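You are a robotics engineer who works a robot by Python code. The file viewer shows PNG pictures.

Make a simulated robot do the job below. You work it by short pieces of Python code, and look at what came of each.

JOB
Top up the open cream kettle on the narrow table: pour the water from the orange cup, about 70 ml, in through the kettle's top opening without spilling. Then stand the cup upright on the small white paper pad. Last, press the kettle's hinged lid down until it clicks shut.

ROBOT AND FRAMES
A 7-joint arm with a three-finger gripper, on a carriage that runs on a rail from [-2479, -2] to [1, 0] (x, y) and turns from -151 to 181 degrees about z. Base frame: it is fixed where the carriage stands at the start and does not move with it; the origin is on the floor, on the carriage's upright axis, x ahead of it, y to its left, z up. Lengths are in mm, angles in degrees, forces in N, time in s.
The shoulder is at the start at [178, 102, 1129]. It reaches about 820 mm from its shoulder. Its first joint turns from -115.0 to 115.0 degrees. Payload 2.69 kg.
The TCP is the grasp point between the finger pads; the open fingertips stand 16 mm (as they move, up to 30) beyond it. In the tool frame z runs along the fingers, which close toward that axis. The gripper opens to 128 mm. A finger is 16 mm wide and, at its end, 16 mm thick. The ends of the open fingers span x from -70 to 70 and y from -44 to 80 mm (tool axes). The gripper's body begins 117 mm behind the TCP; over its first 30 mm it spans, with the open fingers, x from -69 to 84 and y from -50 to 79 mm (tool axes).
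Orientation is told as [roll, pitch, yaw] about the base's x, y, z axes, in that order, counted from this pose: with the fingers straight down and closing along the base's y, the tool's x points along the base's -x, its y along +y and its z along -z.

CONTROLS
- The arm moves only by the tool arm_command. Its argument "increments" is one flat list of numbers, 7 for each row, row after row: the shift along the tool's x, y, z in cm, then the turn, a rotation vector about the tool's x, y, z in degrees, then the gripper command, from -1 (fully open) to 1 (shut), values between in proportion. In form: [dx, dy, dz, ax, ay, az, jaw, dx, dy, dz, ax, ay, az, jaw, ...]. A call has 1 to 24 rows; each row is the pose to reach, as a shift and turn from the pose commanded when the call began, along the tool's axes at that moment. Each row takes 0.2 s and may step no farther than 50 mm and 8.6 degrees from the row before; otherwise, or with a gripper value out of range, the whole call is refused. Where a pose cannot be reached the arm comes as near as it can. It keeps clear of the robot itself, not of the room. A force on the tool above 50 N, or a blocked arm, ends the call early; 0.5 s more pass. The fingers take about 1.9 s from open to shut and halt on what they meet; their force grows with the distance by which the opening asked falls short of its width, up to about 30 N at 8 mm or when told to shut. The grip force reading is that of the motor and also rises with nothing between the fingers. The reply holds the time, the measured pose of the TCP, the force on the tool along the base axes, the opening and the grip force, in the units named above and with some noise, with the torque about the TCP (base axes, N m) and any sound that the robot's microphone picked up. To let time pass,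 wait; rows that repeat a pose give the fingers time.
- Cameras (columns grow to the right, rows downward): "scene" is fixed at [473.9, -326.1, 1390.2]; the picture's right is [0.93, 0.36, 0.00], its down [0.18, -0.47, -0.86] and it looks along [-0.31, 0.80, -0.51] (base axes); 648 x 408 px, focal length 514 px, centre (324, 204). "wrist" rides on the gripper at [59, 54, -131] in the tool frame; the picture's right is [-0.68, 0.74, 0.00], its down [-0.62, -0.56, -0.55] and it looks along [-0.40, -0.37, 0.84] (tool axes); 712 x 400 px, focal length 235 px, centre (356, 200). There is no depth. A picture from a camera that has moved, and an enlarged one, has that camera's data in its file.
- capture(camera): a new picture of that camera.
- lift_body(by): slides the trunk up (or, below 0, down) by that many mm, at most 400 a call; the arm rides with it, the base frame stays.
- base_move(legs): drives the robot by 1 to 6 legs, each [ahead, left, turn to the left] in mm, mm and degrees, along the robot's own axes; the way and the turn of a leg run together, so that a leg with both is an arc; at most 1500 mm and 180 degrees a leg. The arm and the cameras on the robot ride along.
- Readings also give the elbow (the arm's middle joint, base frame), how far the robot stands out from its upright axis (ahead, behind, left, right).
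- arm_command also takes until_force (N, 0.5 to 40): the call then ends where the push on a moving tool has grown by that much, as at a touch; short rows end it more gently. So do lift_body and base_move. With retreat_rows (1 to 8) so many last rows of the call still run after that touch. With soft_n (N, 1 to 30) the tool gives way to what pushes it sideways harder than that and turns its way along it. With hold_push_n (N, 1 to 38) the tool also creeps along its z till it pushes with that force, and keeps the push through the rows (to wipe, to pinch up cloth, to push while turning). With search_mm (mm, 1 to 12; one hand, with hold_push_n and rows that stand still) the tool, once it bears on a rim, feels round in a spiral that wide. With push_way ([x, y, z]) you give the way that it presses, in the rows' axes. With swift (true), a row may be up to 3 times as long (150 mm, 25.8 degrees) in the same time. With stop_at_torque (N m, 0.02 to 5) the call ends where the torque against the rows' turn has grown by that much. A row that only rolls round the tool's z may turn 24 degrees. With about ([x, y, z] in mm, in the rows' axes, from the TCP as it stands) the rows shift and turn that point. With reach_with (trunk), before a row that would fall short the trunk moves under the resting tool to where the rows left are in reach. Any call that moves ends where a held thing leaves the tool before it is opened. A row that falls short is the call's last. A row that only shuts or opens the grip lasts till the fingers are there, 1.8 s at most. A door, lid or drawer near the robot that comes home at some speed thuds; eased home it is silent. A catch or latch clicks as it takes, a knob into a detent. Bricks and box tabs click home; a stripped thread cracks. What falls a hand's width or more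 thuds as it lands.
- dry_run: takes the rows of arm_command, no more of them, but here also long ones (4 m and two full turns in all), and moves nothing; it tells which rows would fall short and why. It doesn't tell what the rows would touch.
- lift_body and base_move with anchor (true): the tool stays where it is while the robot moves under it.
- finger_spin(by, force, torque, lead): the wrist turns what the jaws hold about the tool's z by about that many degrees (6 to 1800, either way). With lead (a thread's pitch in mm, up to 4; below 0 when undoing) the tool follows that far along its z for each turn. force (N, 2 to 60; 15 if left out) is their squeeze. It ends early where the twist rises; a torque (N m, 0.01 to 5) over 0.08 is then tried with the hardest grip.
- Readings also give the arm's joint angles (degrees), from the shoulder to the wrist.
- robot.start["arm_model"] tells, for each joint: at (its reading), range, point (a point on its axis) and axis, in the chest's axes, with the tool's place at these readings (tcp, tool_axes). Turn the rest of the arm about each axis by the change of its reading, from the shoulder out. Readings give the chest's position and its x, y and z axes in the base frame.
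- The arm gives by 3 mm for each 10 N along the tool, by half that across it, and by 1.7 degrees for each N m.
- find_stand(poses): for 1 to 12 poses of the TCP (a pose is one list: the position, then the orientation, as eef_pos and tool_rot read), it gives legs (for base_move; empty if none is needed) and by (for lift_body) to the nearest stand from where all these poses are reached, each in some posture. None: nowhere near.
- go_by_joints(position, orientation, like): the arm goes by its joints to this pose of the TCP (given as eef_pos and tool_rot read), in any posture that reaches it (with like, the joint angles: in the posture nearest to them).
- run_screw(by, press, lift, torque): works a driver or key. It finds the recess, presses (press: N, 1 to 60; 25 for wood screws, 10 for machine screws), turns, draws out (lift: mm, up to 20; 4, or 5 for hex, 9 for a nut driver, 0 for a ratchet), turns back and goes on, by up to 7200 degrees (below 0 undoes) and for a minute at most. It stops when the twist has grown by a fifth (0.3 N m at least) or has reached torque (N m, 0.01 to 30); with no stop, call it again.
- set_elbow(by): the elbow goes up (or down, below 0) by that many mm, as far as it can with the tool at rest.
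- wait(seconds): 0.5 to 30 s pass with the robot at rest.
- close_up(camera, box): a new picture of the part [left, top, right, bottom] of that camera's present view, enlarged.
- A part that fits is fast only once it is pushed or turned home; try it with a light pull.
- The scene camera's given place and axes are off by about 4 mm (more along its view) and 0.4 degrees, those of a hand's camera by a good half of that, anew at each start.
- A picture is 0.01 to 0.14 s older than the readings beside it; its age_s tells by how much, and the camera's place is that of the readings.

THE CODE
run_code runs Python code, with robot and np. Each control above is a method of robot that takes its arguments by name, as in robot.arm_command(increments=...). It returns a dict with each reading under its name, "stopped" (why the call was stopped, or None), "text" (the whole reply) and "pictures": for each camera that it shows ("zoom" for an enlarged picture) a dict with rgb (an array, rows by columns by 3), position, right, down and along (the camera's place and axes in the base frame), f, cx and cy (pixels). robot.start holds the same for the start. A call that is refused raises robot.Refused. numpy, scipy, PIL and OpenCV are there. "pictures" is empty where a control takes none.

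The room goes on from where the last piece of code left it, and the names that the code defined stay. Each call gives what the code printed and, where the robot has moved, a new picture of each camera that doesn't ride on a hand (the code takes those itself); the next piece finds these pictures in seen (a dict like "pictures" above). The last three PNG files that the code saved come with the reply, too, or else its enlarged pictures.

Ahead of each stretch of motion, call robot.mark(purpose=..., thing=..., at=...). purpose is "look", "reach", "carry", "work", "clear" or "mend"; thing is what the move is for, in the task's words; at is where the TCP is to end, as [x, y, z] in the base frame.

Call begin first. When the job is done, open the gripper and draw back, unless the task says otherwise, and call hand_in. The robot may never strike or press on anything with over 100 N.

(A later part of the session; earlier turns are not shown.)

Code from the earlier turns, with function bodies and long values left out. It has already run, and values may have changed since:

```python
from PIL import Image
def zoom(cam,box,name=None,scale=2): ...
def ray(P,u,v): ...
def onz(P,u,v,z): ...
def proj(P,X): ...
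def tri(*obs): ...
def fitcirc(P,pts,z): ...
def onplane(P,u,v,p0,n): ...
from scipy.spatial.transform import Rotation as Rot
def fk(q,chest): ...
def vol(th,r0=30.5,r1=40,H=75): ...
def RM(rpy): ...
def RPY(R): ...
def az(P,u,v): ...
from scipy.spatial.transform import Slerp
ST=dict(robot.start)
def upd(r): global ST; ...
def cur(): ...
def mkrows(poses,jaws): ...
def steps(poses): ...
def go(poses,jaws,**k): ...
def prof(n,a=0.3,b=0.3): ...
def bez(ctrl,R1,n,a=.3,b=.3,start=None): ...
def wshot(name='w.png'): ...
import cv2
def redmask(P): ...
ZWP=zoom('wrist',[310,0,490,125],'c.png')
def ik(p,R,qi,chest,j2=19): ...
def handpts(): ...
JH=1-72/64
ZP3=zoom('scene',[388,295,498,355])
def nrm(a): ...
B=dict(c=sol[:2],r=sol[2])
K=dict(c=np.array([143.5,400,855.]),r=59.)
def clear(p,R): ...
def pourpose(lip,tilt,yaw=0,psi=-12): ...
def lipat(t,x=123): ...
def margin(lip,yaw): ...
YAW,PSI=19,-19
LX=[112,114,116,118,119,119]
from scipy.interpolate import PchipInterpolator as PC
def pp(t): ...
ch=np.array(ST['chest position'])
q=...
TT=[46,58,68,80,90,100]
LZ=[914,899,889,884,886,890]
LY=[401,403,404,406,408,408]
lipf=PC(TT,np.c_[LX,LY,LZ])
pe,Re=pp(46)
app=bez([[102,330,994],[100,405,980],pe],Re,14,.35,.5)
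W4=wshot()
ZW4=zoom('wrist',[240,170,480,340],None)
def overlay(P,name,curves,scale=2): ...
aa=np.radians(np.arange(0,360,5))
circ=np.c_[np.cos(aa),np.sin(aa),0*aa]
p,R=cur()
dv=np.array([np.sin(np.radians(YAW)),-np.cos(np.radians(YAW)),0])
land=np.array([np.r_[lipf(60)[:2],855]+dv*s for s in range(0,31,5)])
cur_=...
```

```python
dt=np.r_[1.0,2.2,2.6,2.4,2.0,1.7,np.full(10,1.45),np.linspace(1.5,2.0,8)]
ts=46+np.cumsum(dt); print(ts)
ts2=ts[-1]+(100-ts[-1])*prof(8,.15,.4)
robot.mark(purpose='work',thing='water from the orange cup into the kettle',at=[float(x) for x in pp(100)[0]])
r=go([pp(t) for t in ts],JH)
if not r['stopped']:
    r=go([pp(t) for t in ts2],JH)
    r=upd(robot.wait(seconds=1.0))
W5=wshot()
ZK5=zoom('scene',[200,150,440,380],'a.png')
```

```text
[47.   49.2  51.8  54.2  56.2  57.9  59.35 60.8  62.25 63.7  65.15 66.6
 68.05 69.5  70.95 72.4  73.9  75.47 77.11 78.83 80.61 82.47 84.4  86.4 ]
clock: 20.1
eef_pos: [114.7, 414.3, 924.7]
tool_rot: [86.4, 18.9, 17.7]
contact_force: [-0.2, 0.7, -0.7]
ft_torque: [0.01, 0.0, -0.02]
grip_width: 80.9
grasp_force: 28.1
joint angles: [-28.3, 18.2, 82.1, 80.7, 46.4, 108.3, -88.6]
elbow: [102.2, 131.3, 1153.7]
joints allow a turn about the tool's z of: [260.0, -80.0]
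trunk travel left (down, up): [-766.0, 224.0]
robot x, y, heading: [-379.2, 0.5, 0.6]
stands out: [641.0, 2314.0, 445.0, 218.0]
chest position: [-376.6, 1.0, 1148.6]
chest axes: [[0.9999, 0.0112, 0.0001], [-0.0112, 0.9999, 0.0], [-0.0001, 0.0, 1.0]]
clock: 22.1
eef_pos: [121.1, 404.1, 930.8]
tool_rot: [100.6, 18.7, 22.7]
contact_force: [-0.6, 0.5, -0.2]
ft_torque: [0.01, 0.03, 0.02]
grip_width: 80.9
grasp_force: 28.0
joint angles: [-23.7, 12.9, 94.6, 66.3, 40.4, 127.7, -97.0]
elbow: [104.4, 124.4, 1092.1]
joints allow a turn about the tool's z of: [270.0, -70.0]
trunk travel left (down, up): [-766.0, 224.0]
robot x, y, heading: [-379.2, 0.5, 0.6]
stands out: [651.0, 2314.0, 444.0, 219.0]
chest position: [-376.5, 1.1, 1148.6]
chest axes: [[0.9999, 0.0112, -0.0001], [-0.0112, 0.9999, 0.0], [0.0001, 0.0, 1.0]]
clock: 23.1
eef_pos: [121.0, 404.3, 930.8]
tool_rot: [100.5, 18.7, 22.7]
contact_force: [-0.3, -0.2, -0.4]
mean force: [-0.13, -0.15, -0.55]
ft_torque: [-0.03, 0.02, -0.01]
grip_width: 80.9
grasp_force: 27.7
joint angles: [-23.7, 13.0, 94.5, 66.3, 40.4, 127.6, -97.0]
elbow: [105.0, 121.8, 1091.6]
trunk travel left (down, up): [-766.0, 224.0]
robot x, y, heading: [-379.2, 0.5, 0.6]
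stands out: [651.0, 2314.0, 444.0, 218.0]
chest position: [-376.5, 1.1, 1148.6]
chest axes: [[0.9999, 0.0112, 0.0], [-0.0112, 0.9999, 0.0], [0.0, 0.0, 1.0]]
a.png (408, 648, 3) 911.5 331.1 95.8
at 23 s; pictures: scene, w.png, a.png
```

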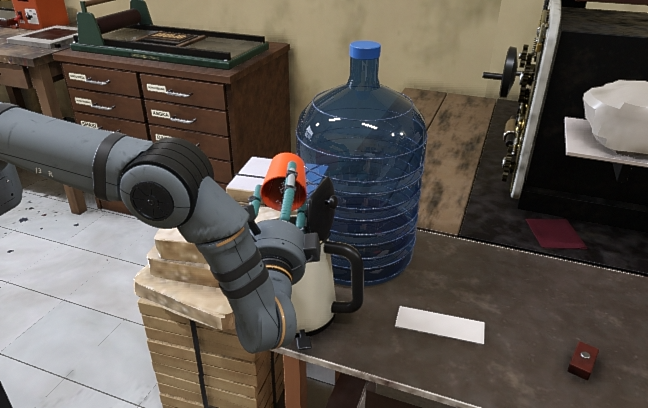

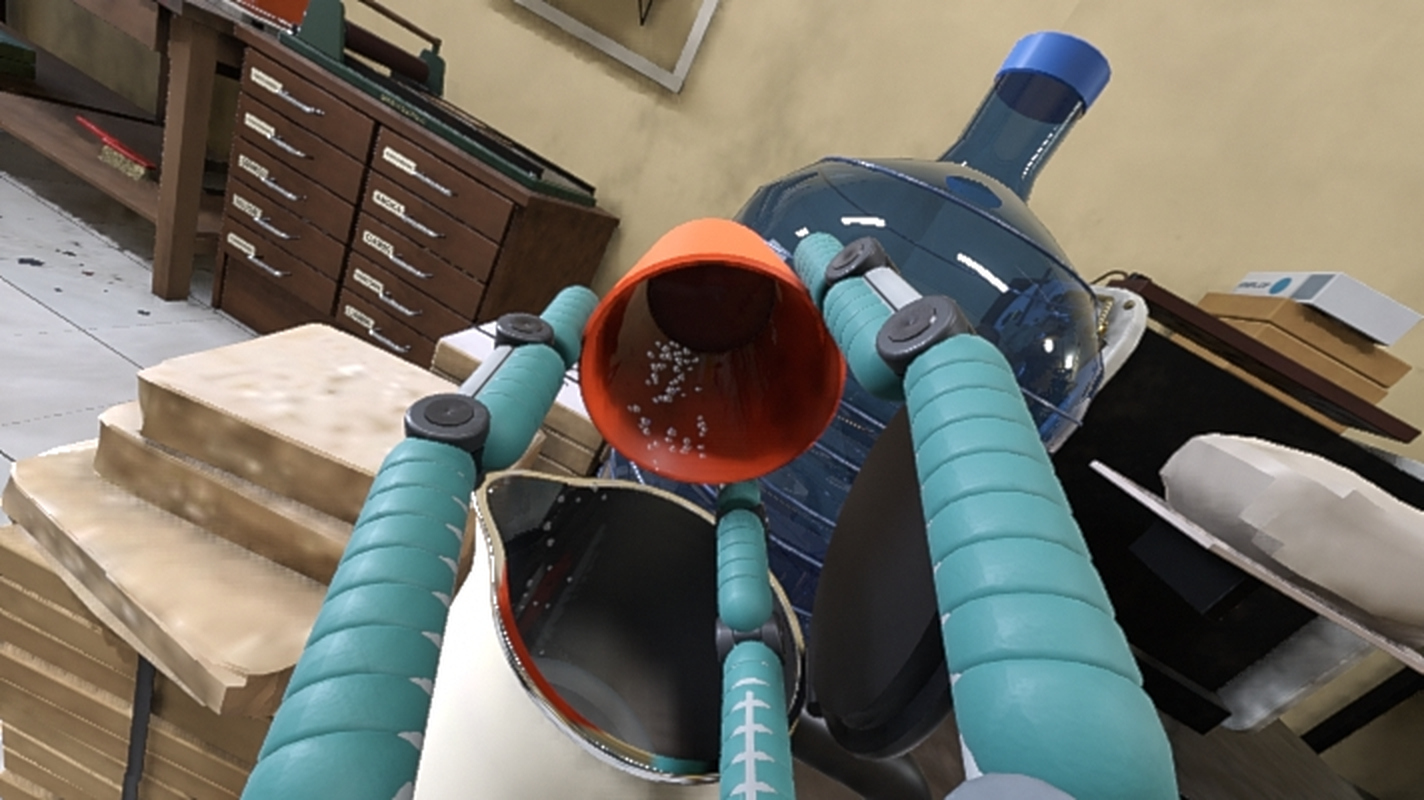

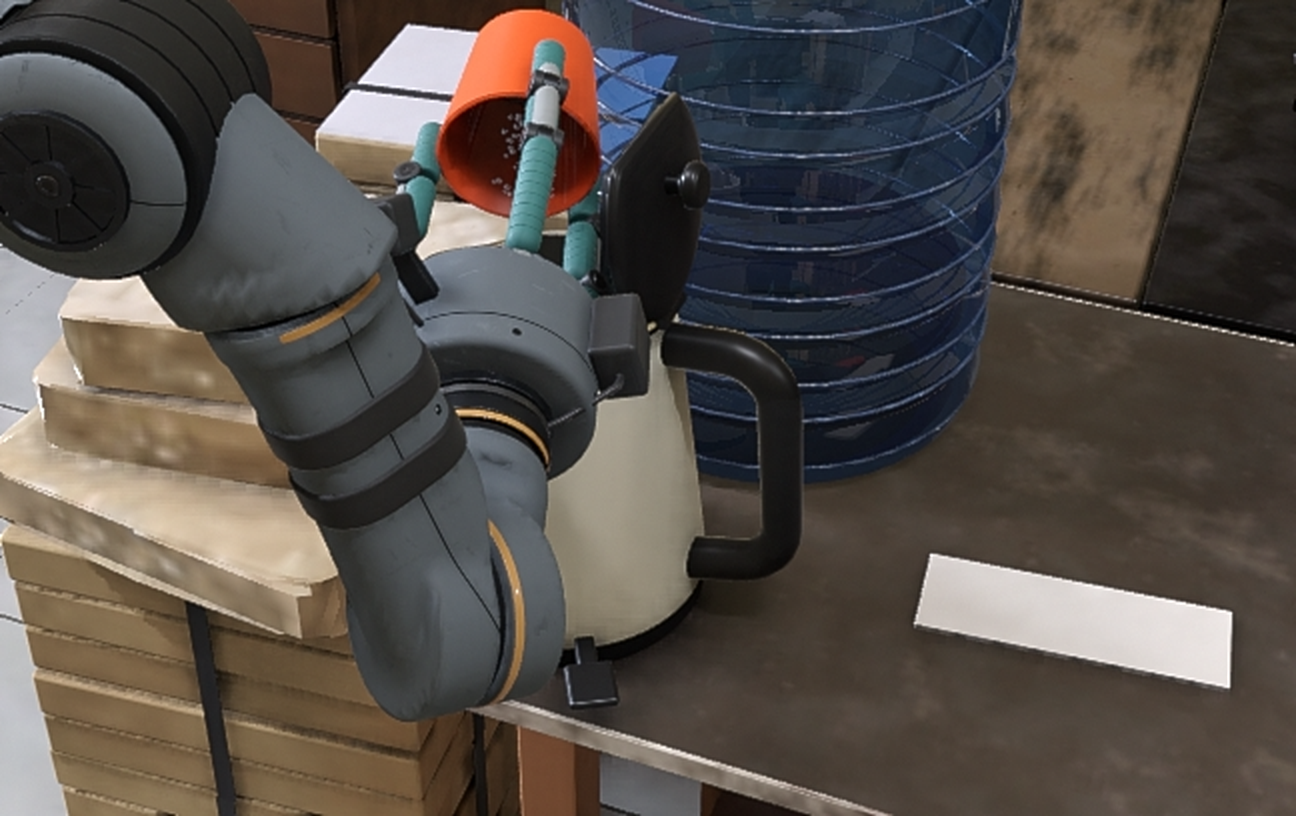

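```python
p,R=cur()
n=19; s=prof(n,.25,.25)
sl=Slerp([0,1],Rot.from_matrix([R,RM([0,0,0])]))
pf=PC([0,.2,.45,.7,1],[p,[111,408,940],[106,385,962],[112,330,980],[135,255,985]])
back=[(pf(x),sl(min(x,1)).as_matrix()) for x in s]
print(steps(back).T)
for a in back: print(a[0],clear(*a))
print(robot.dry_run(increments=mkrows(back,JH))['text'])
print([clear(np.array([x,255,985.]),RM([0,0,0])) for x in (250,200,180,150)])
g=cv2.cvtColor(ZP3['rgb'],cv2.COLOR_RGB2GRAY); c=max(cv2.findContours((g>150).astype(np.uint8),cv2.RETR_EXTERNAL,cv2.CHAIN_APPROX_NONE)[0],key=cv2.contourArea)[:,0,:]+.5
for z in (662,664,666): print(z,cv2.minAreaRect(np.array([onz(ZP3,u,v,z)[:2] for u,v in c],np.float32)))
```

```text
[[ 0.92  2.49  3.53  4.12  4.32  6.07  8.75 10.11 10.2  13.21 15.99 16.71
  15.72 15.9  16.48 15.74 13.04  8.61  3.01]
 [ 1.05  3.05  4.71  5.86  6.38  6.43  6.43  6.43  6.43  6.43  6.43  6.43
   6.43  6.43  6.38  5.86  4.71  3.05  1.05]]
[120.34 404.85 931.1 ] {'rim': (15, 'f210'), 'lid': (12, 'f210'), 'bottle': (20, 'cup')}
[118.46 406.14 932.11] {'rim': (20, 'f210'), 'lid': (12, 'f210'), 'bottle': (19, 'cup')}
[115.77 407.35 934.04] {'rim': (25, 'f210'), 'lid': (13, 'f210'), 'bottle': (19, 'cup')}
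[112.92 407.93 936.96] {'rim': (32, 'f210'), 'lid': (13, 'f210'), 'bottle': (20, 'cup')}
[110.69 407.94 940.66] {'rim': (39, 'cup'), 'lid': (12, 'f210'), 'bottle': (22, 'cup')}
[108.86 405.08 945.69] {'rim': (38, 'cup'), 'lid': (12, 'f210'), 'bottle': (26, 'cup')}
[107.28 399.   951.78] {'rim': (36, 'cup'), 'lid': (11, 'f210'), 'bottle': (34, 'cup')}
[106.25 391.09 957.98] {'rim': (33, 'cup'), 'lid': (9, 'f210'), 'bottle': (43, 'cup')}
[106.04 382.48 963.45] {'rim': (32, 'cup'), 'lid': (9, 'f210'), 'bottle': (53, 'cup')}
[106.87 370.51 968.99] {'rim': (34, 'cup'), 'lid': (12, 'f210'), 'bottle': (66, 'cup')}
[108.49 355.53 974.31] {'rim': (36, 'cup'), 'lid': (17, 'f210'), 'bottle': (83, 'cup')}
[110.6  339.47 978.45] {'rim': (37, 'cup'), 'lid': (24, 'f210'), 'bottle': (102, 'cup')}
[113.01 324.1  980.68] {'rim': (40, 'cup'), 'lid': (33, 'cup'), 'bottle': (120, 'cup')}
[116.53 308.67 982.28] {'rim': (46, 'cup'), 'lid': (34, 'cup'), 'bottle': (133, 'f90')}
[121.16 292.92 983.59] {'rim': (53, 'cup'), 'lid': (38, 'cup'), 'bottle': (145, 'f90')}
[126.24 278.05 984.46] {'rim': (57, 'cup'), 'lid': (45, 'cup'), 'bottle': (156, 'f90')}
[130.78 265.83 984.88] {'rim': (63, 'cup'), 'lid': (50, 'f90'), 'bottle': (166, 'f90')}
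[133.9  257.8  984.99] {'rim': (69, 'cup'), 'lid': (52, 'f90'), 'bottle': (172, 'f90')}
[135. 255. 985.] {'rim': (71, 'cup'), 'lid': (52, 'f90'), 'bottle': (174, 'f90')}
every row is in reach
[{'rim': (99, 'cup'), 'lid': (42, 'f90'), 'bottle': (157, 'cam')}, {'rim': (79, 'cup'), 'lid': (28, 'f90'), 'bottle': (162, 'cam')}, {'rim': (75, 'cup'), 'lid': (29, 'f90'), 'bottle': (166, 'cam')}, {'rim': (71, 'cup'), 'lid': (42, 'f90'), 'bottle': (172, 'f90')}]
662 ((414.6612548828125, 465.5905456542969), (170.9471893310547, 60.3870735168457), 4.7556538581848145)
664 ((414.82391357421875, 463.4161071777344), (170.4777069091797, 60.221221923828125), 4.755646705627441)
666 ((414.9866027832031, 461.2417297363281), (170.00819396972656, 60.055397033691406), 4.7556633949279785)
at 23 s; pictures: scene
```

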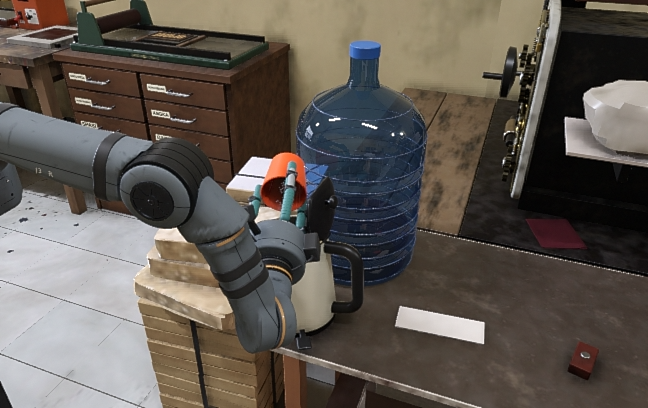

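```python
pf=PC([0,.2,.45,.7,1],[p,[111,406,940],[104,385,962],[104,330,980],[106,258,985]])
back=[(pf(x),sl(min(x,1)).as_matrix()) for x in s]
print([min(v[0] for v in clear(*a).values()) for a in back])
robot.mark(purpose='carry',thing='orange cup',at=[422,465,743])
r=go(back,JH)
if not r['stopped']:
    W6=wshot('a.png')
    r=upd(robot.base_move(legs=[[320,0,0]]))
if not r['stopped']:
    path=bez([[424,400,960],[422,465,880],[422,465,775]],RM([0,0,0]),11,.3,.4)
    print(steps(path).T); d=robot.dry_run(increments=mkrows(path,JH))['text']; print(d)
    if 'every row' in d: r=go(path,JH)
W7=wshot()
ZC7=zoom('scene',[370,240,510,360],'b.png')
```

```text
[12, 12, 13, 13, 13, 13, 12, 11, 11, 15, 21, 29, 41, 45, 51, 58, 64, 70, 73]
clock: 27.3
eef_pos: [106.0, 257.0, 986.5]
tool_rot: [0.0, -0.2, -0.2]
contact_force: [0.1, 0.0, -0.7]
ft_torque: [-0.02, 0.0, -0.03]
grip_width: 80.9
grasp_force: 28.8
joint angles: [-46.0, 22.2, 24.0, 108.3, -14.9, 55.4, 10.0]
elbow: [-76.4, 177.1, 1398.3]
joints allow a turn about the tool's z of: [170.0, -190.0]
trunk travel left (down, up): [-766.0, 224.0]
robot x, y, heading: [-379.2, 0.5, 0.6]
stands out: [589.0, 2314.0, 332.0, 218.0]
chest position: [-376.7, 1.1, 1148.6]
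chest axes: [[0.9999, 0.0112, 0.0002], [-0.0112, 0.9999, 0.0], [-0.0002, 0.0, 1.0]]
clock: 29.8
eef_pos: [430.7, 259.2, 984.5]
tool_rot: [0.0, -0.2, 0.0]
contact_force: [1.7, 0.0, 0.4]
ft_torque: [0.02, -0.02, 0.01]
grip_width: 80.9
grasp_force: 28.2
joint angles: [-46.0, 22.2, 24.1, 108.3, -14.8, 55.4, 9.9]
elbow: [250.3, 178.2, 1396.8]
trunk travel left (down, up): [-766.0, 224.0]
robot x, y, heading: [-51.9, -0.2, 0.7]
stands out: [555.0, 2638.0, 332.0, 219.0]
chest position: [-51.8, -0.7, 1150.0]
chest axes: [[0.9999, 0.0145, -0.0004], [-0.0145, 0.9999, -0.0001], [0.0004, 0.0001, 1.0]]
[[ 9.21 25.57 36.24 39.35 39.37 39.35 39.29 37.15 30.51 20.    6.96]
 [ 0.01  0.02  0.02  0.02  0.02  0.02  0.02  0.02  0.02  0.01  0.  ]]
every row is in reach
clock: 32.4
eef_pos: [422.3, 463.0, 776.3]
tool_rot: [0.0, -0.3, 0.0]
contact_force: [0.2, 0.5, -0.2]
ft_torque: [0.01, 0.01, 0.01]
grip_width: 80.9
grasp_force: 28.2
joint angles: [-54.2, 9.0, 71.6, 66.6, -12.9, 48.5, 33.5]
elbow: [292.7, 333.8, 1205.4]
joints allow a turn about the tool's z of: [150.0, -210.0]
trunk travel left (down, up): [-766.0, 224.0]
robot x, y, heading: [-51.5, -0.2, 0.7]
stands out: [549.0, 2639.0, 537.0, 218.0]
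chest position: [-51.7, -0.8, 1150.0]
chest axes: [[0.9999, 0.0146, -0.0001], [-0.0146, 0.9999, 0.0], [0.0001, 0.0, 1.0]]
b.png (408, 648, 3) 1747.1 -70.4 -122.4
at 32 s; pictures: scene, a.png, w.png, b.png
```

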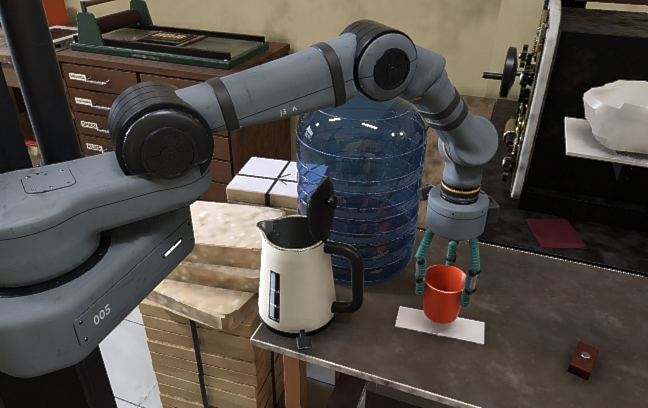

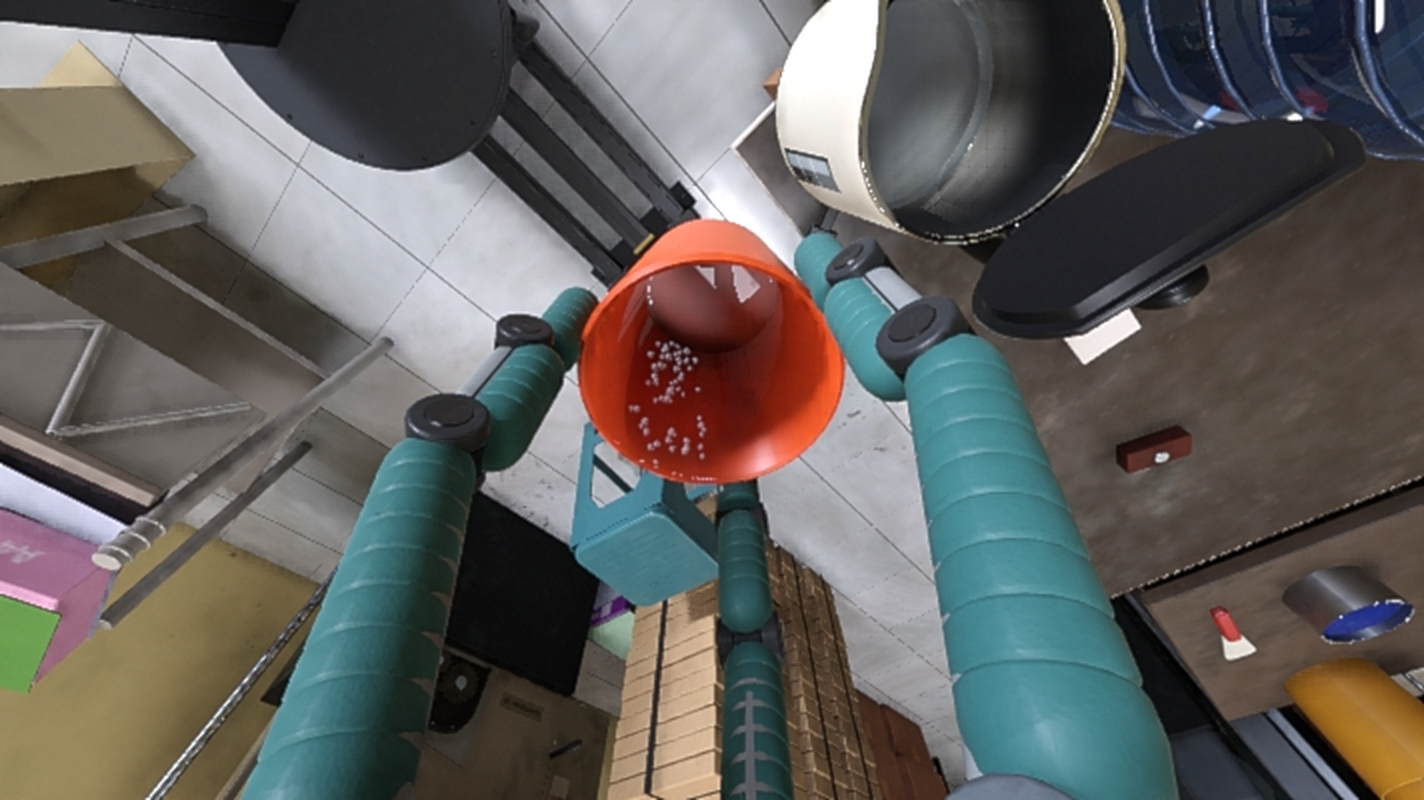

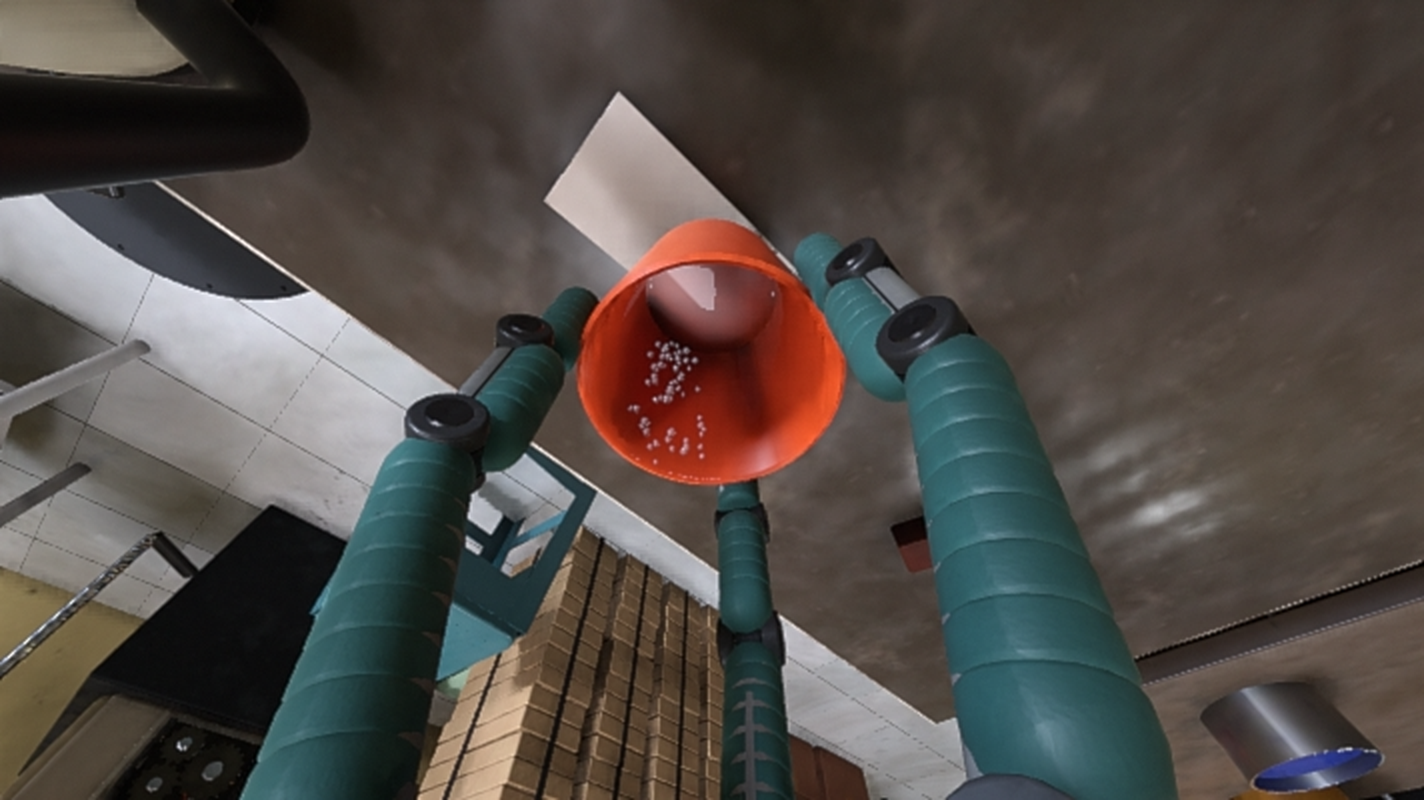

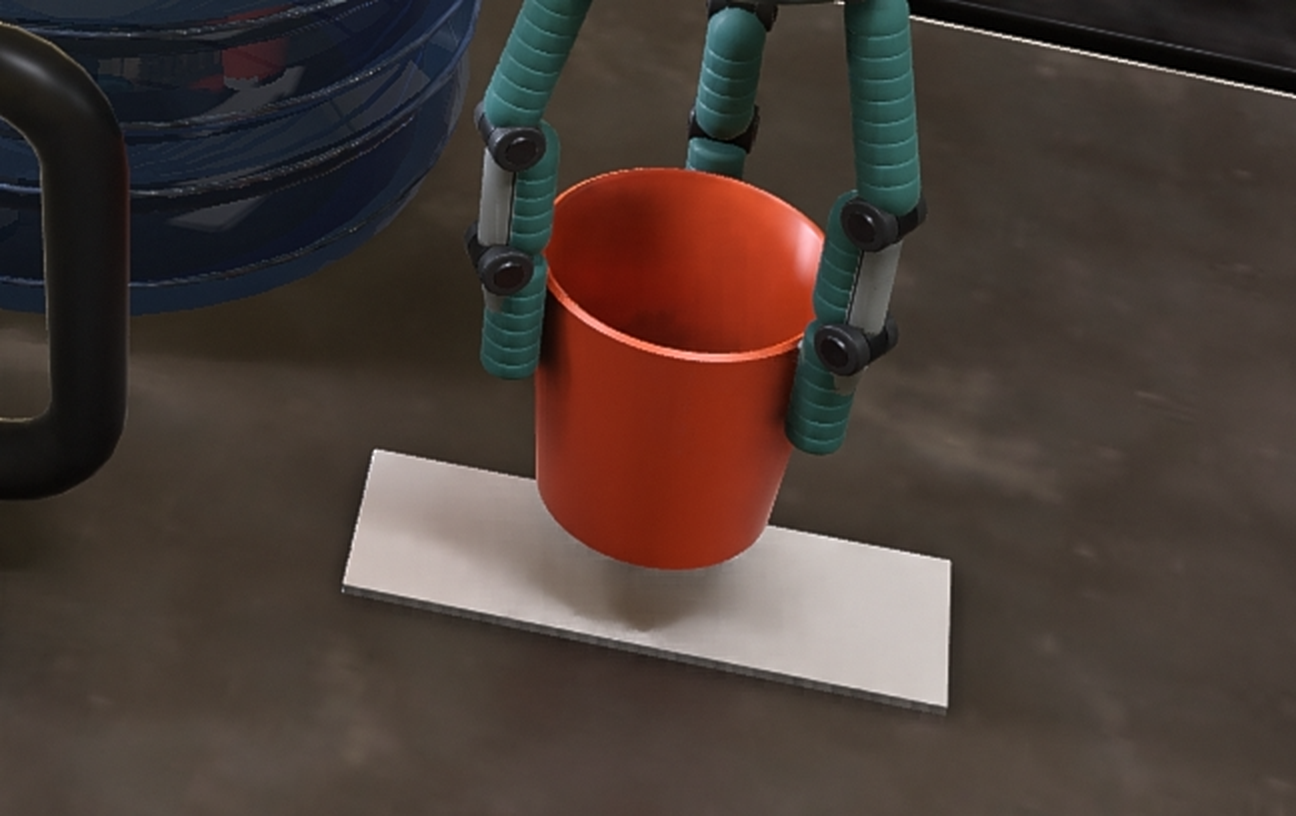

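```python
for z in (660,662,664,666):
    a=onz(W7,544/2,200/2,z);b=onz(W7,618/2,92/2,z);c=onz(ZWP,893/2,762/2,z);d=onz(ZWP,1198/2,473/2,z)
    print(z,a,b,c,d,(a+b+c+d)/4,np.linalg.norm(a-b),np.linalg.norm(c-d),np.linalg.norm(a-c))
c7=np.array([(555,200),(600,174),(660,168),(720,176),(780,200),(820,232),(790,350),(725,361),(660,353),(590,324),(552,287)])/2
for z in (776,778,780): print(z,fitcirc(ZC7,c7,z))
```

```text
660 [339.18 428.14 660.  ] [334.26 488.3  660.  ] [511.51 443.58 660.  ] [506.22 503.85 660.  ] [422.79 465.97 660.  ] 60.361084283496275 60.50693672941182 173.01162835208038
662 [339.37 428.88 662.  ] [334.48 488.55 662.  ] [510.72 443.48 662.  ] [505.47 503.31 662.  ] [422.51 466.06 662.  ] 59.869744566088904 60.05707102882138 171.9756825878374
664 [339.55 429.62 664.  ] [334.7 488.8 664. ] [509.93 443.38 664.  ] [504.72 502.76 664.  ] [422.23 466.14 664.  ] 59.378404848681534 59.60720532823095 170.94302287924444
666 [339.73 430.36 666.  ] [334.92 489.05 666.  ] [509.15 443.29 666.  ] [503.98 502.22 666.  ] [421.94 466.23 666.  ] 58.88706513127416 59.15733962764052 169.91370913985207
776 (array([412.25, 467.58]), np.float64(42.01331527236138), np.float64(0.4192858157081481))
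778 (array([412.45, 464.99]), np.float64(41.87650864496859), np.float64(0.41792050859088054))
780 (array([412.65, 462.41]), np.float64(41.739702017569776), np.float64(0.4165552014736381))
at 32 s; pictures: none, as the robot has not moved
```

```python
robot.mark(purpose='carry',thing='orange cup onto the white paper pad',at=[424.5,465,742.5])
Rd=RM([0,0,0]); p,_=cur()
zs=[772,767,762,757,752.5,749,746.5,744.5,743,741.5,740,738.5,737]
path=[(np.r_[p[:2]+(np.array([424.5,465])-p[:2])*min(1,(i+1)/4),z],Rd) for i,z in enumerate(zs)]
r=go(path,JH,until_force=4)
ZC8=zoom('scene',[370,240,510,360],'b.png')
```

```text
clock: 35.2
eef_pos: [424.5, 467.0, 744.0]
tool_rot: [-0.1, 0.2, 0.0]
contact_force: [-0.1, -1.2, 1.1]
ft_torque: [0.07, -0.02, -0.01]
grip_width: 80.9
grasp_force: 28.1
joint angles: [-53.2, 7.7, 78.1, 60.1, -12.7, 49.0, 33.3]
elbow: [301.2, 337.4, 1174.6]
joints allow a turn about the tool's z of: [150.0, -210.0]
trunk travel left (down, up): [-766.0, 224.0]
robot x, y, heading: [-51.5, -0.2, 0.7]
stands out: [553.0, 2639.0, 540.0, 218.0]
chest position: [-51.9, -0.9, 1150.0]
chest axes: [[0.9999, 0.0146, 0.0001], [-0.0146, 0.9999, 0.0001], [-0.0001, -0.0001, 1.0]]
stopped in row 12: the force on the tool changed by as much as was asked; the commanded pose now lies on the row's line, as far along as the tool got
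STOPPED stopped in row 12: the force on the tool changed by as much as was asked; the commanded pose now lies on the row's line, as far along as the tool got
b.png (408, 648, 3) 1747.1 -70.4 -122.4
at 35 s; pictures: scene, b.png
```

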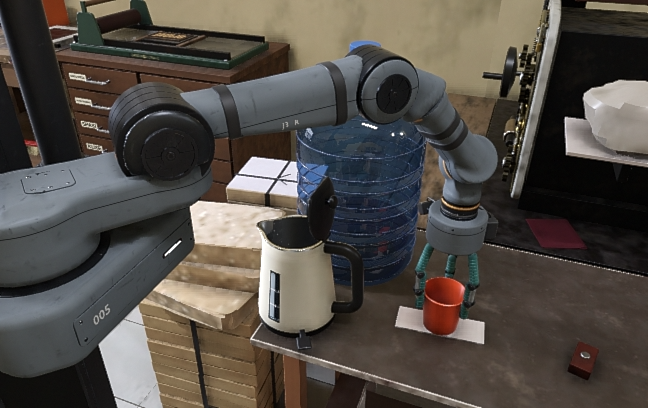

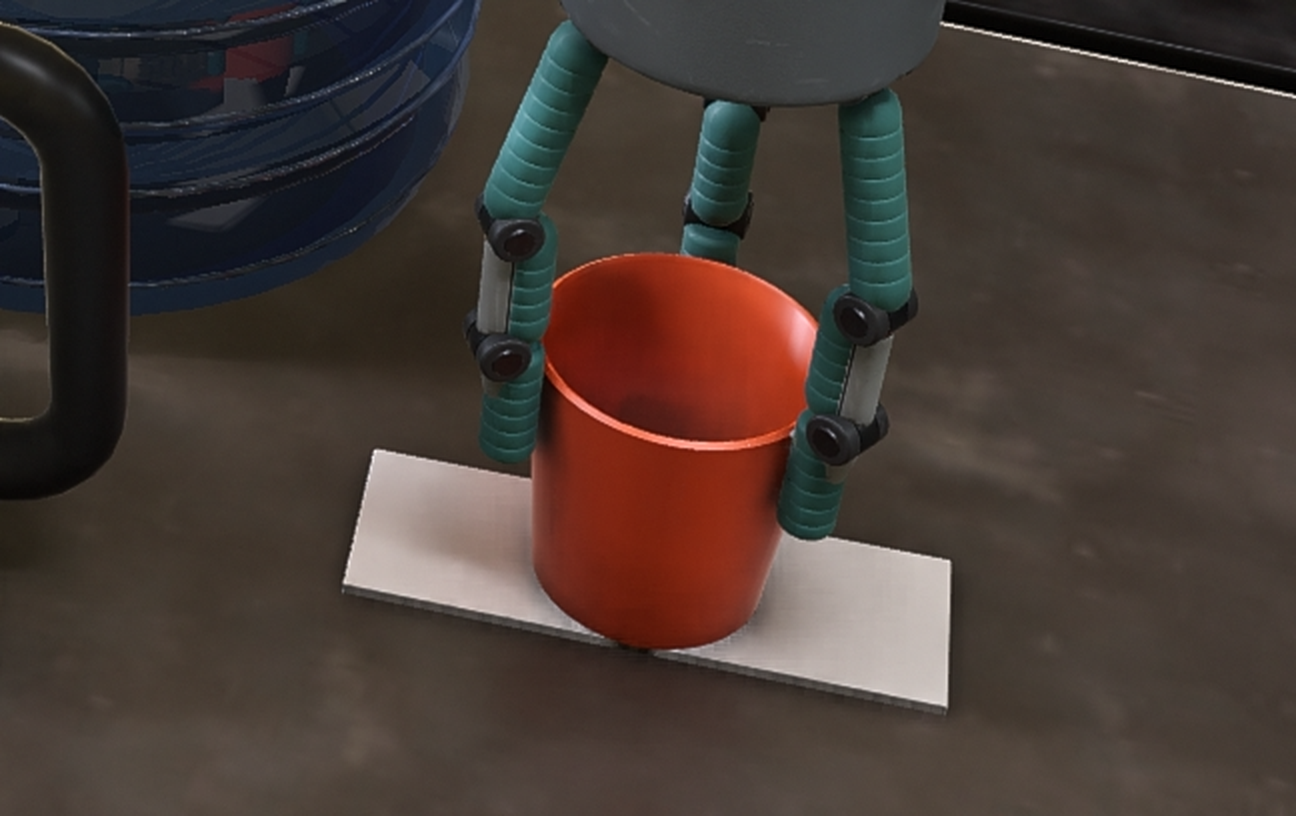

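```python
HG=np.array([206,400,858.])
def lidpose(th,off=0,u0=73):
    f=np.clip(th/82,0,1); t=np.radians(th)
    e=np.array([-np.cos(t),0,np.sin(t)]); n=np.array([np.sin(t),0,np.cos(t)])
    E=HG+e*(u0+10*(1-f)**2)+n*(25+off)
    Ry=Rot.from_euler('y',30*f,degrees=True).as_matrix()
    return (E-Ry@np.array([-12,0,-26.5]),Ry@RM([0,0,30]))
pe,Re=lidpose(82,18); print(pe,Re[:,2],lidpose(0)[0])
p,R=cur()
n=14; s=prof(n,.25,.4)
pos=bez([[424.5,467,900],[380,420,975],pe],Re,n,.25,.4)
sl=Slerp([0,1],Rot.from_matrix([R,Re]))
def ss(x): x=np.clip(x,0,1); return x*x*(3-2*x)
path=[(a[0],sl(ss((i+1-3)/(n-3))).as_matrix()) for i,a in enumerate(pos)]
print(steps(path).T); print(np.array([a[0] for a in path]))
jaws=[-.72]*5+list(np.linspace(-.5,1,9))
q=np.array(ST['joint angles']); ch=np.array(ST['chest position'])
for a in path[3::2]+[lidpose(t) for t in (82,60,40,20,0)]:
    q,e=ik(*a,q,ch,15); print(q.round(0),fk(q,ch)[2][3].round(0))
print(robot.dry_run(increments=mkrows(path+[lidpose(t) for t in (82,60,40,20,0)],1))['text'])
```

```text
[262.06 400.   953.22] [-0.5   0.   -0.87] [135.  400.  909.5]
[[ 6.72 18.84 27.22 30.33 30.45 30.44 30.42 30.38 30.27 28.86 25.22 19.58
  12.4   4.24]
 [ 0.    0.    0.    0.98  2.69  4.01  4.96  5.53  5.72  5.53  4.96  4.01
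   2.69  0.98]]
[[424.47 466.97 750.72]
 [424.07 466.57 769.55]
 [422.52 465.09 796.68]
 [419.09 462.09 826.67]
 [413.26 457.47 856.19]
 [404.19 451.06 884.53]
 [390.77 442.83 910.56]
 [372.   433.08 932.37]
 [347.96 422.83 947.65]
 [321.61 413.84 955.25]
 [297.33 407.23 956.91]
 [278.25 403.   955.66]
 [266.18 400.72 953.95]
 [262.06 400.   953.22]]
[-59.  15.  65.  68. -14.  55.  28.] [ 285.  326. 1241.]
[-58.  15.  56.  72. -12.  64.  17.] [ 281.  307. 1281.]
[-56.  15.  49.  77. -10.  75.   2.] [ 277.  286. 1312.]
[-55.  15.  44.  85.  -7.  80. -11.] [ 267.  273. 1334.]
[-56.  15.  42.  91.  -4.  81. -20.] [ 261.  273. 1339.]
[-56.  15.  43.  93.  -3.  82. -24.] [ 261.  276. 1337.]
[-58.  15.  41.  97.  -1.  78. -23.] [ 251.  277. 1344.]
[-63.  15.  32. 110.   2.  64. -13.] [ 201.  273. 1376.]
[-69.  15.  26. 120.   4.  51.  -3.] [ 159.  272. 1393.]
[-75.  15.  23. 128.   2.  38.  10.] [ 121.  278. 1400.]
[-82.  15.  25. 135.  -6.  24.  31.] [  90.  295. 1396.]
every row is in reach
at 35 s; pictures: scene
```

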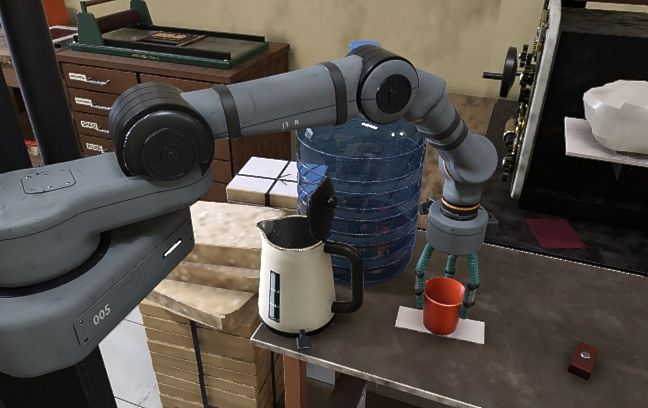

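```python
robot.mark(purpose='clear',thing='orange cup',at=[424.5,467,744])
r=robot.arm_command(increments=[0,0,0,0,0,0,-.72]); upd(r)
robot.mark(purpose='reach',thing="kettle's hinged lid",at=[float(x) for x in pe])
r=go(path,[-.72]*4+[1]*10)
W9=wshot()
ZK9=zoom('scene',[245,140,405,270],'a.png')
ZW9=zoom('wrist',[230,130,490,370],'b.png')
```

```text
clock: 36.2
eef_pos: [423.9, 465.8, 743.6]
tool_rot: [-0.1, 0.2, 0.0]
contact_force: [0.4, 0.4, -0.4]
mean force: [-0.11, -0.28, -0.02]
ft_torque: [-0.02, 0.01, 0.02]
grip_width: 110.0
grasp_force: 0.0
joint angles: [-53.3, 7.8, 77.8, 60.7, -12.6, 48.6, 33.4]
elbow: [298.6, 335.9, 1172.7]
joints allow a turn about the tool's z of: [150.0, -210.0]
trunk travel left (down, up): [-766.0, 224.0]
robot x, y, heading: [-51.5, -0.2, 0.7]
stands out: [554.0, 2639.0, 540.0, 218.0]
chest position: [-51.8, -0.8, 1150.0]
chest axes: [[0.9999, 0.0146, 0.0], [-0.0146, 0.9999, 0.0], [0.0, 0.0, 1.0]]
clock: 39.5
eef_pos: [260.8, 400.2, 953.8]
tool_rot: [16.3, 25.7, 33.8]
contact_force: [0.5, 0.9, -0.1]
ft_torque: [0.04, 0.02, -0.02]
grip_width: 2.5
grasp_force: 30.2
joint angles: [-44.4, -0.3, 41.7, 94.6, 0.2, 79.7, -20.6]
elbow: [269.8, 265.7, 1339.2]
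joints allow a turn about the tool's z of: [200.0, -160.0]
trunk travel left (down, up): [-766.0, 224.0]
robot x, y, heading: [-51.5, -0.2, 0.7]
stands out: [518.0, 2639.0, 464.0, 219.0]
chest position: [-51.8, -0.8, 1150.0]
chest axes: [[0.9999, 0.0146, 0.0], [-0.0146, 0.9999, 0.0], [0.0, 0.0, 1.0]]
a.png (408, 648, 3) 1612.7 320.9 200.9
b.png (400, 712, 3) 391.0 349.3 116.7
at 39 s; pictures: scene, w.png, a.png, b.png
```

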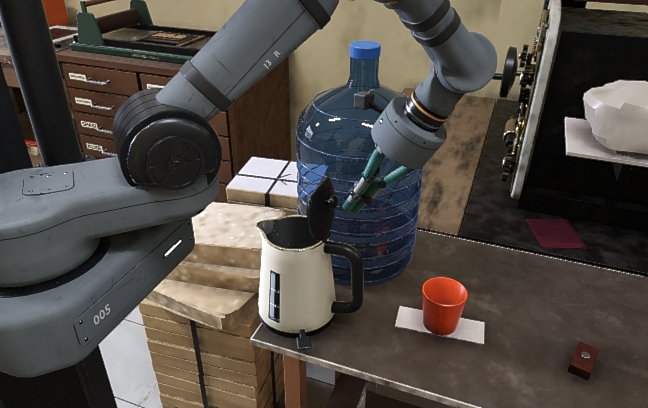

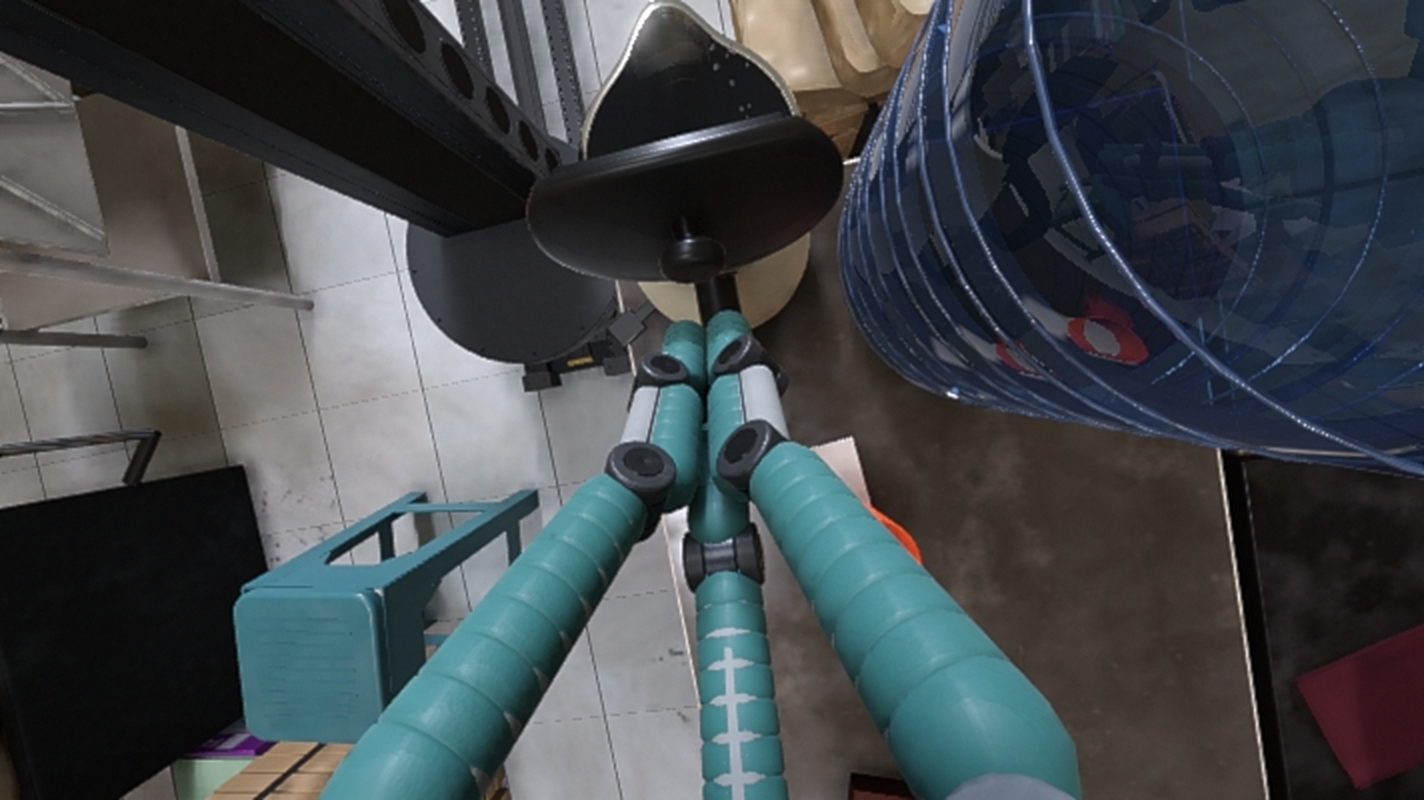

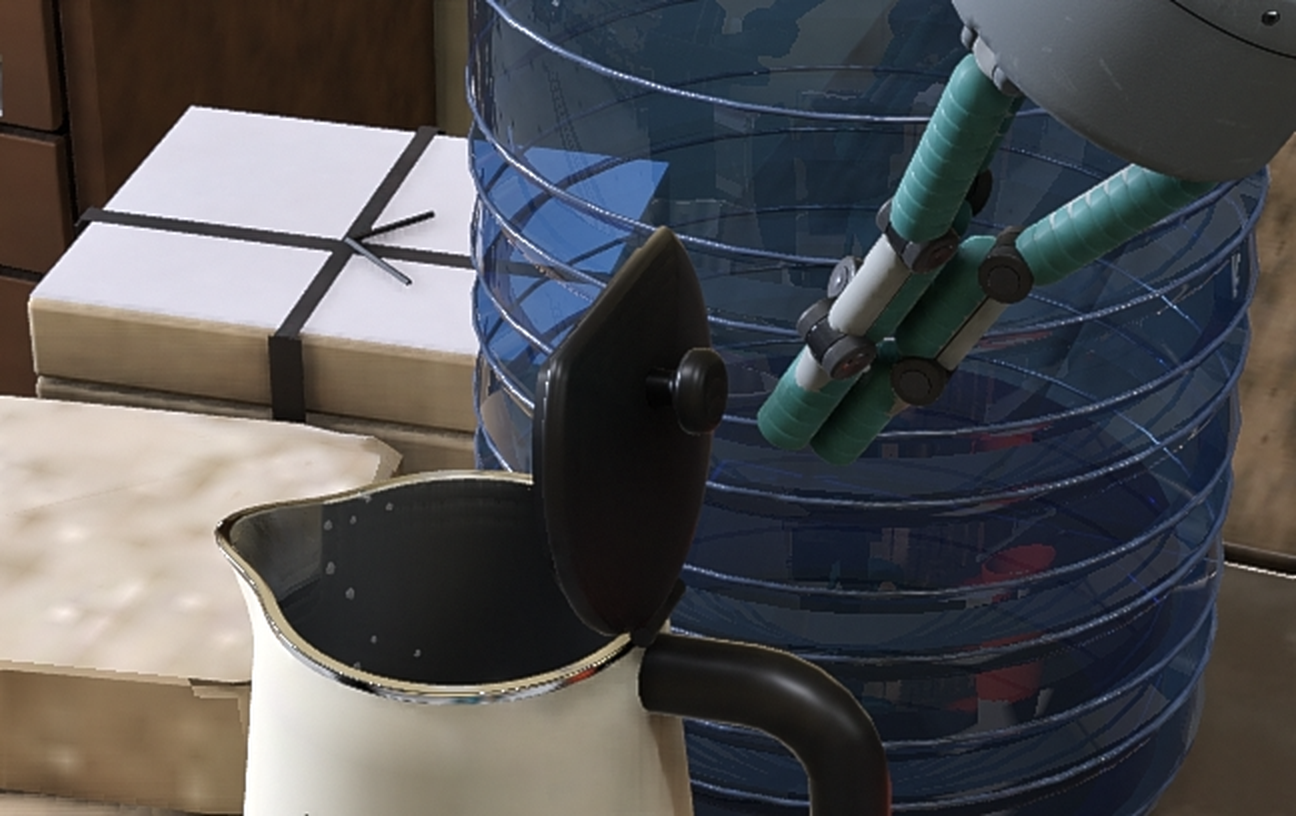

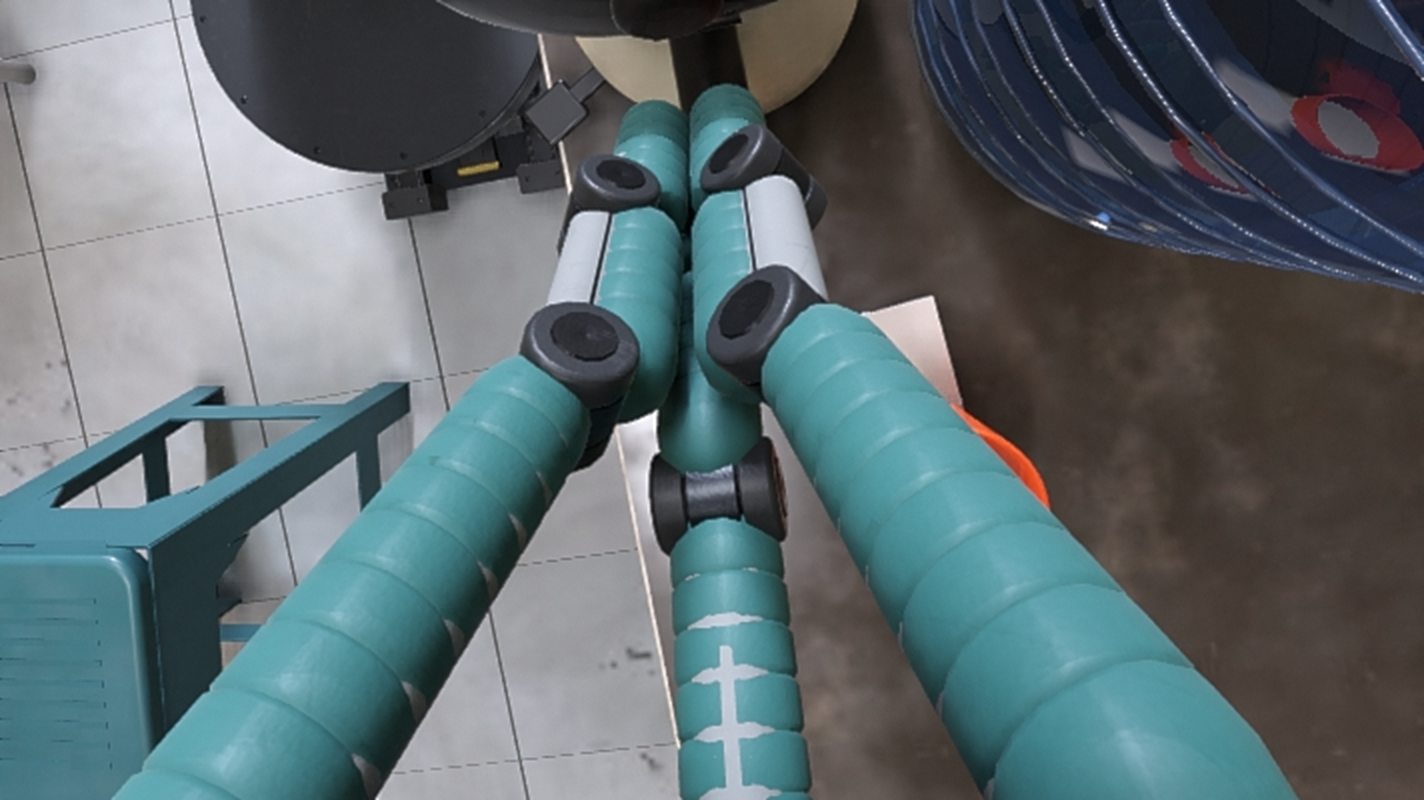

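```python
print('knob',onz(W9,692/2,258/2,935),'tips',onz(W9,684/2,323/2,937),onz(W9,725/2,313/2,937),'spout',onz(W9,662/2,3/2,855),'handle',onz(W9,717/2,295/2,838))
print('edge',onz(W9,560/2,178/2,965),onz(W9,785/2,120/2,965))
print(tri((ZK9,702/2,391/2),(W9,692/2,258/2)))
p,R=cur()
print(proj(ZK9,p+R@np.array([8,-4.6,27])-[8.6,-1,0])*2,proj(ZK9,p+R@np.array([-8,-4.6,27])-[8.6,-1,0])*2)
```

```text
knob [213.08 400.88 935.  ] tips [235.36 393.94 937.  ] [234.82 408.96 937.  ] spout [ 62.78 401.77 855.  ] handle [210.83 400.79 838.  ]
edge [189.35 369.44 965.  ] [188.94 437.2  965.  ]
(array([211.49, 400.59, 935.67]), [np.float64(1.7392826241313444), np.float64(1.7392826241312092)])
[[777.82 430.31]] [[827.81 445.94]]
at 39 s; pictures: none, as the robot has not moved
```

```python
robot.mark(purpose='work',thing="kettle's hinged lid",at=[135,400,909])
path=[lidpose(82,o) for o in (15,9,2)]+[lidpose(t) for t in (77.5,72,66.5,61,56,52)]
print(steps(path).T)
r=go(path,1)
W10=wshot()
ZK10=zoom('scene',[215,140,435,360],'a.png')
```

```text
[[1.98 6.   7.   8.58 8.18 8.19 8.21 7.48 6.  ]
 [0.18 0.   0.   1.65 2.01 2.01 2.01 1.83 1.46]]
clock: 41.6
eef_pos: [199.6, 399.6, 953.4]
tool_rot: [10.1, 16.4, 31.7]
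contact_force: [-0.2, -0.3, -0.4]
ft_torque: [-0.02, -0.02, 0.03]
grip_width: 2.5
grasp_force: 29.8
joint angles: [-53.0, -1.0, 28.4, 115.3, 5.3, 57.8, -6.2]
elbow: [195.7, 263.0, 1385.4]
joints allow a turn about the tool's z of: [190.0, -170.0]
trunk travel left (down, up): [-766.0, 224.0]
robot x, y, heading: [-51.5, -0.2, 0.7]
stands out: [405.0, 2639.0, 465.0, 219.0]
chest position: [-52.2, -0.9, 1150.0]
chest axes: [[0.9999, 0.0146, 0.0004], [-0.0146, 0.9999, 0.0001], [-0.0004, -0.0001, 1.0]]
heard: click
a.png (408, 648, 3) 952.9 322.1 118.7
at 42 s; pictures: scene, w.png, a.png
```

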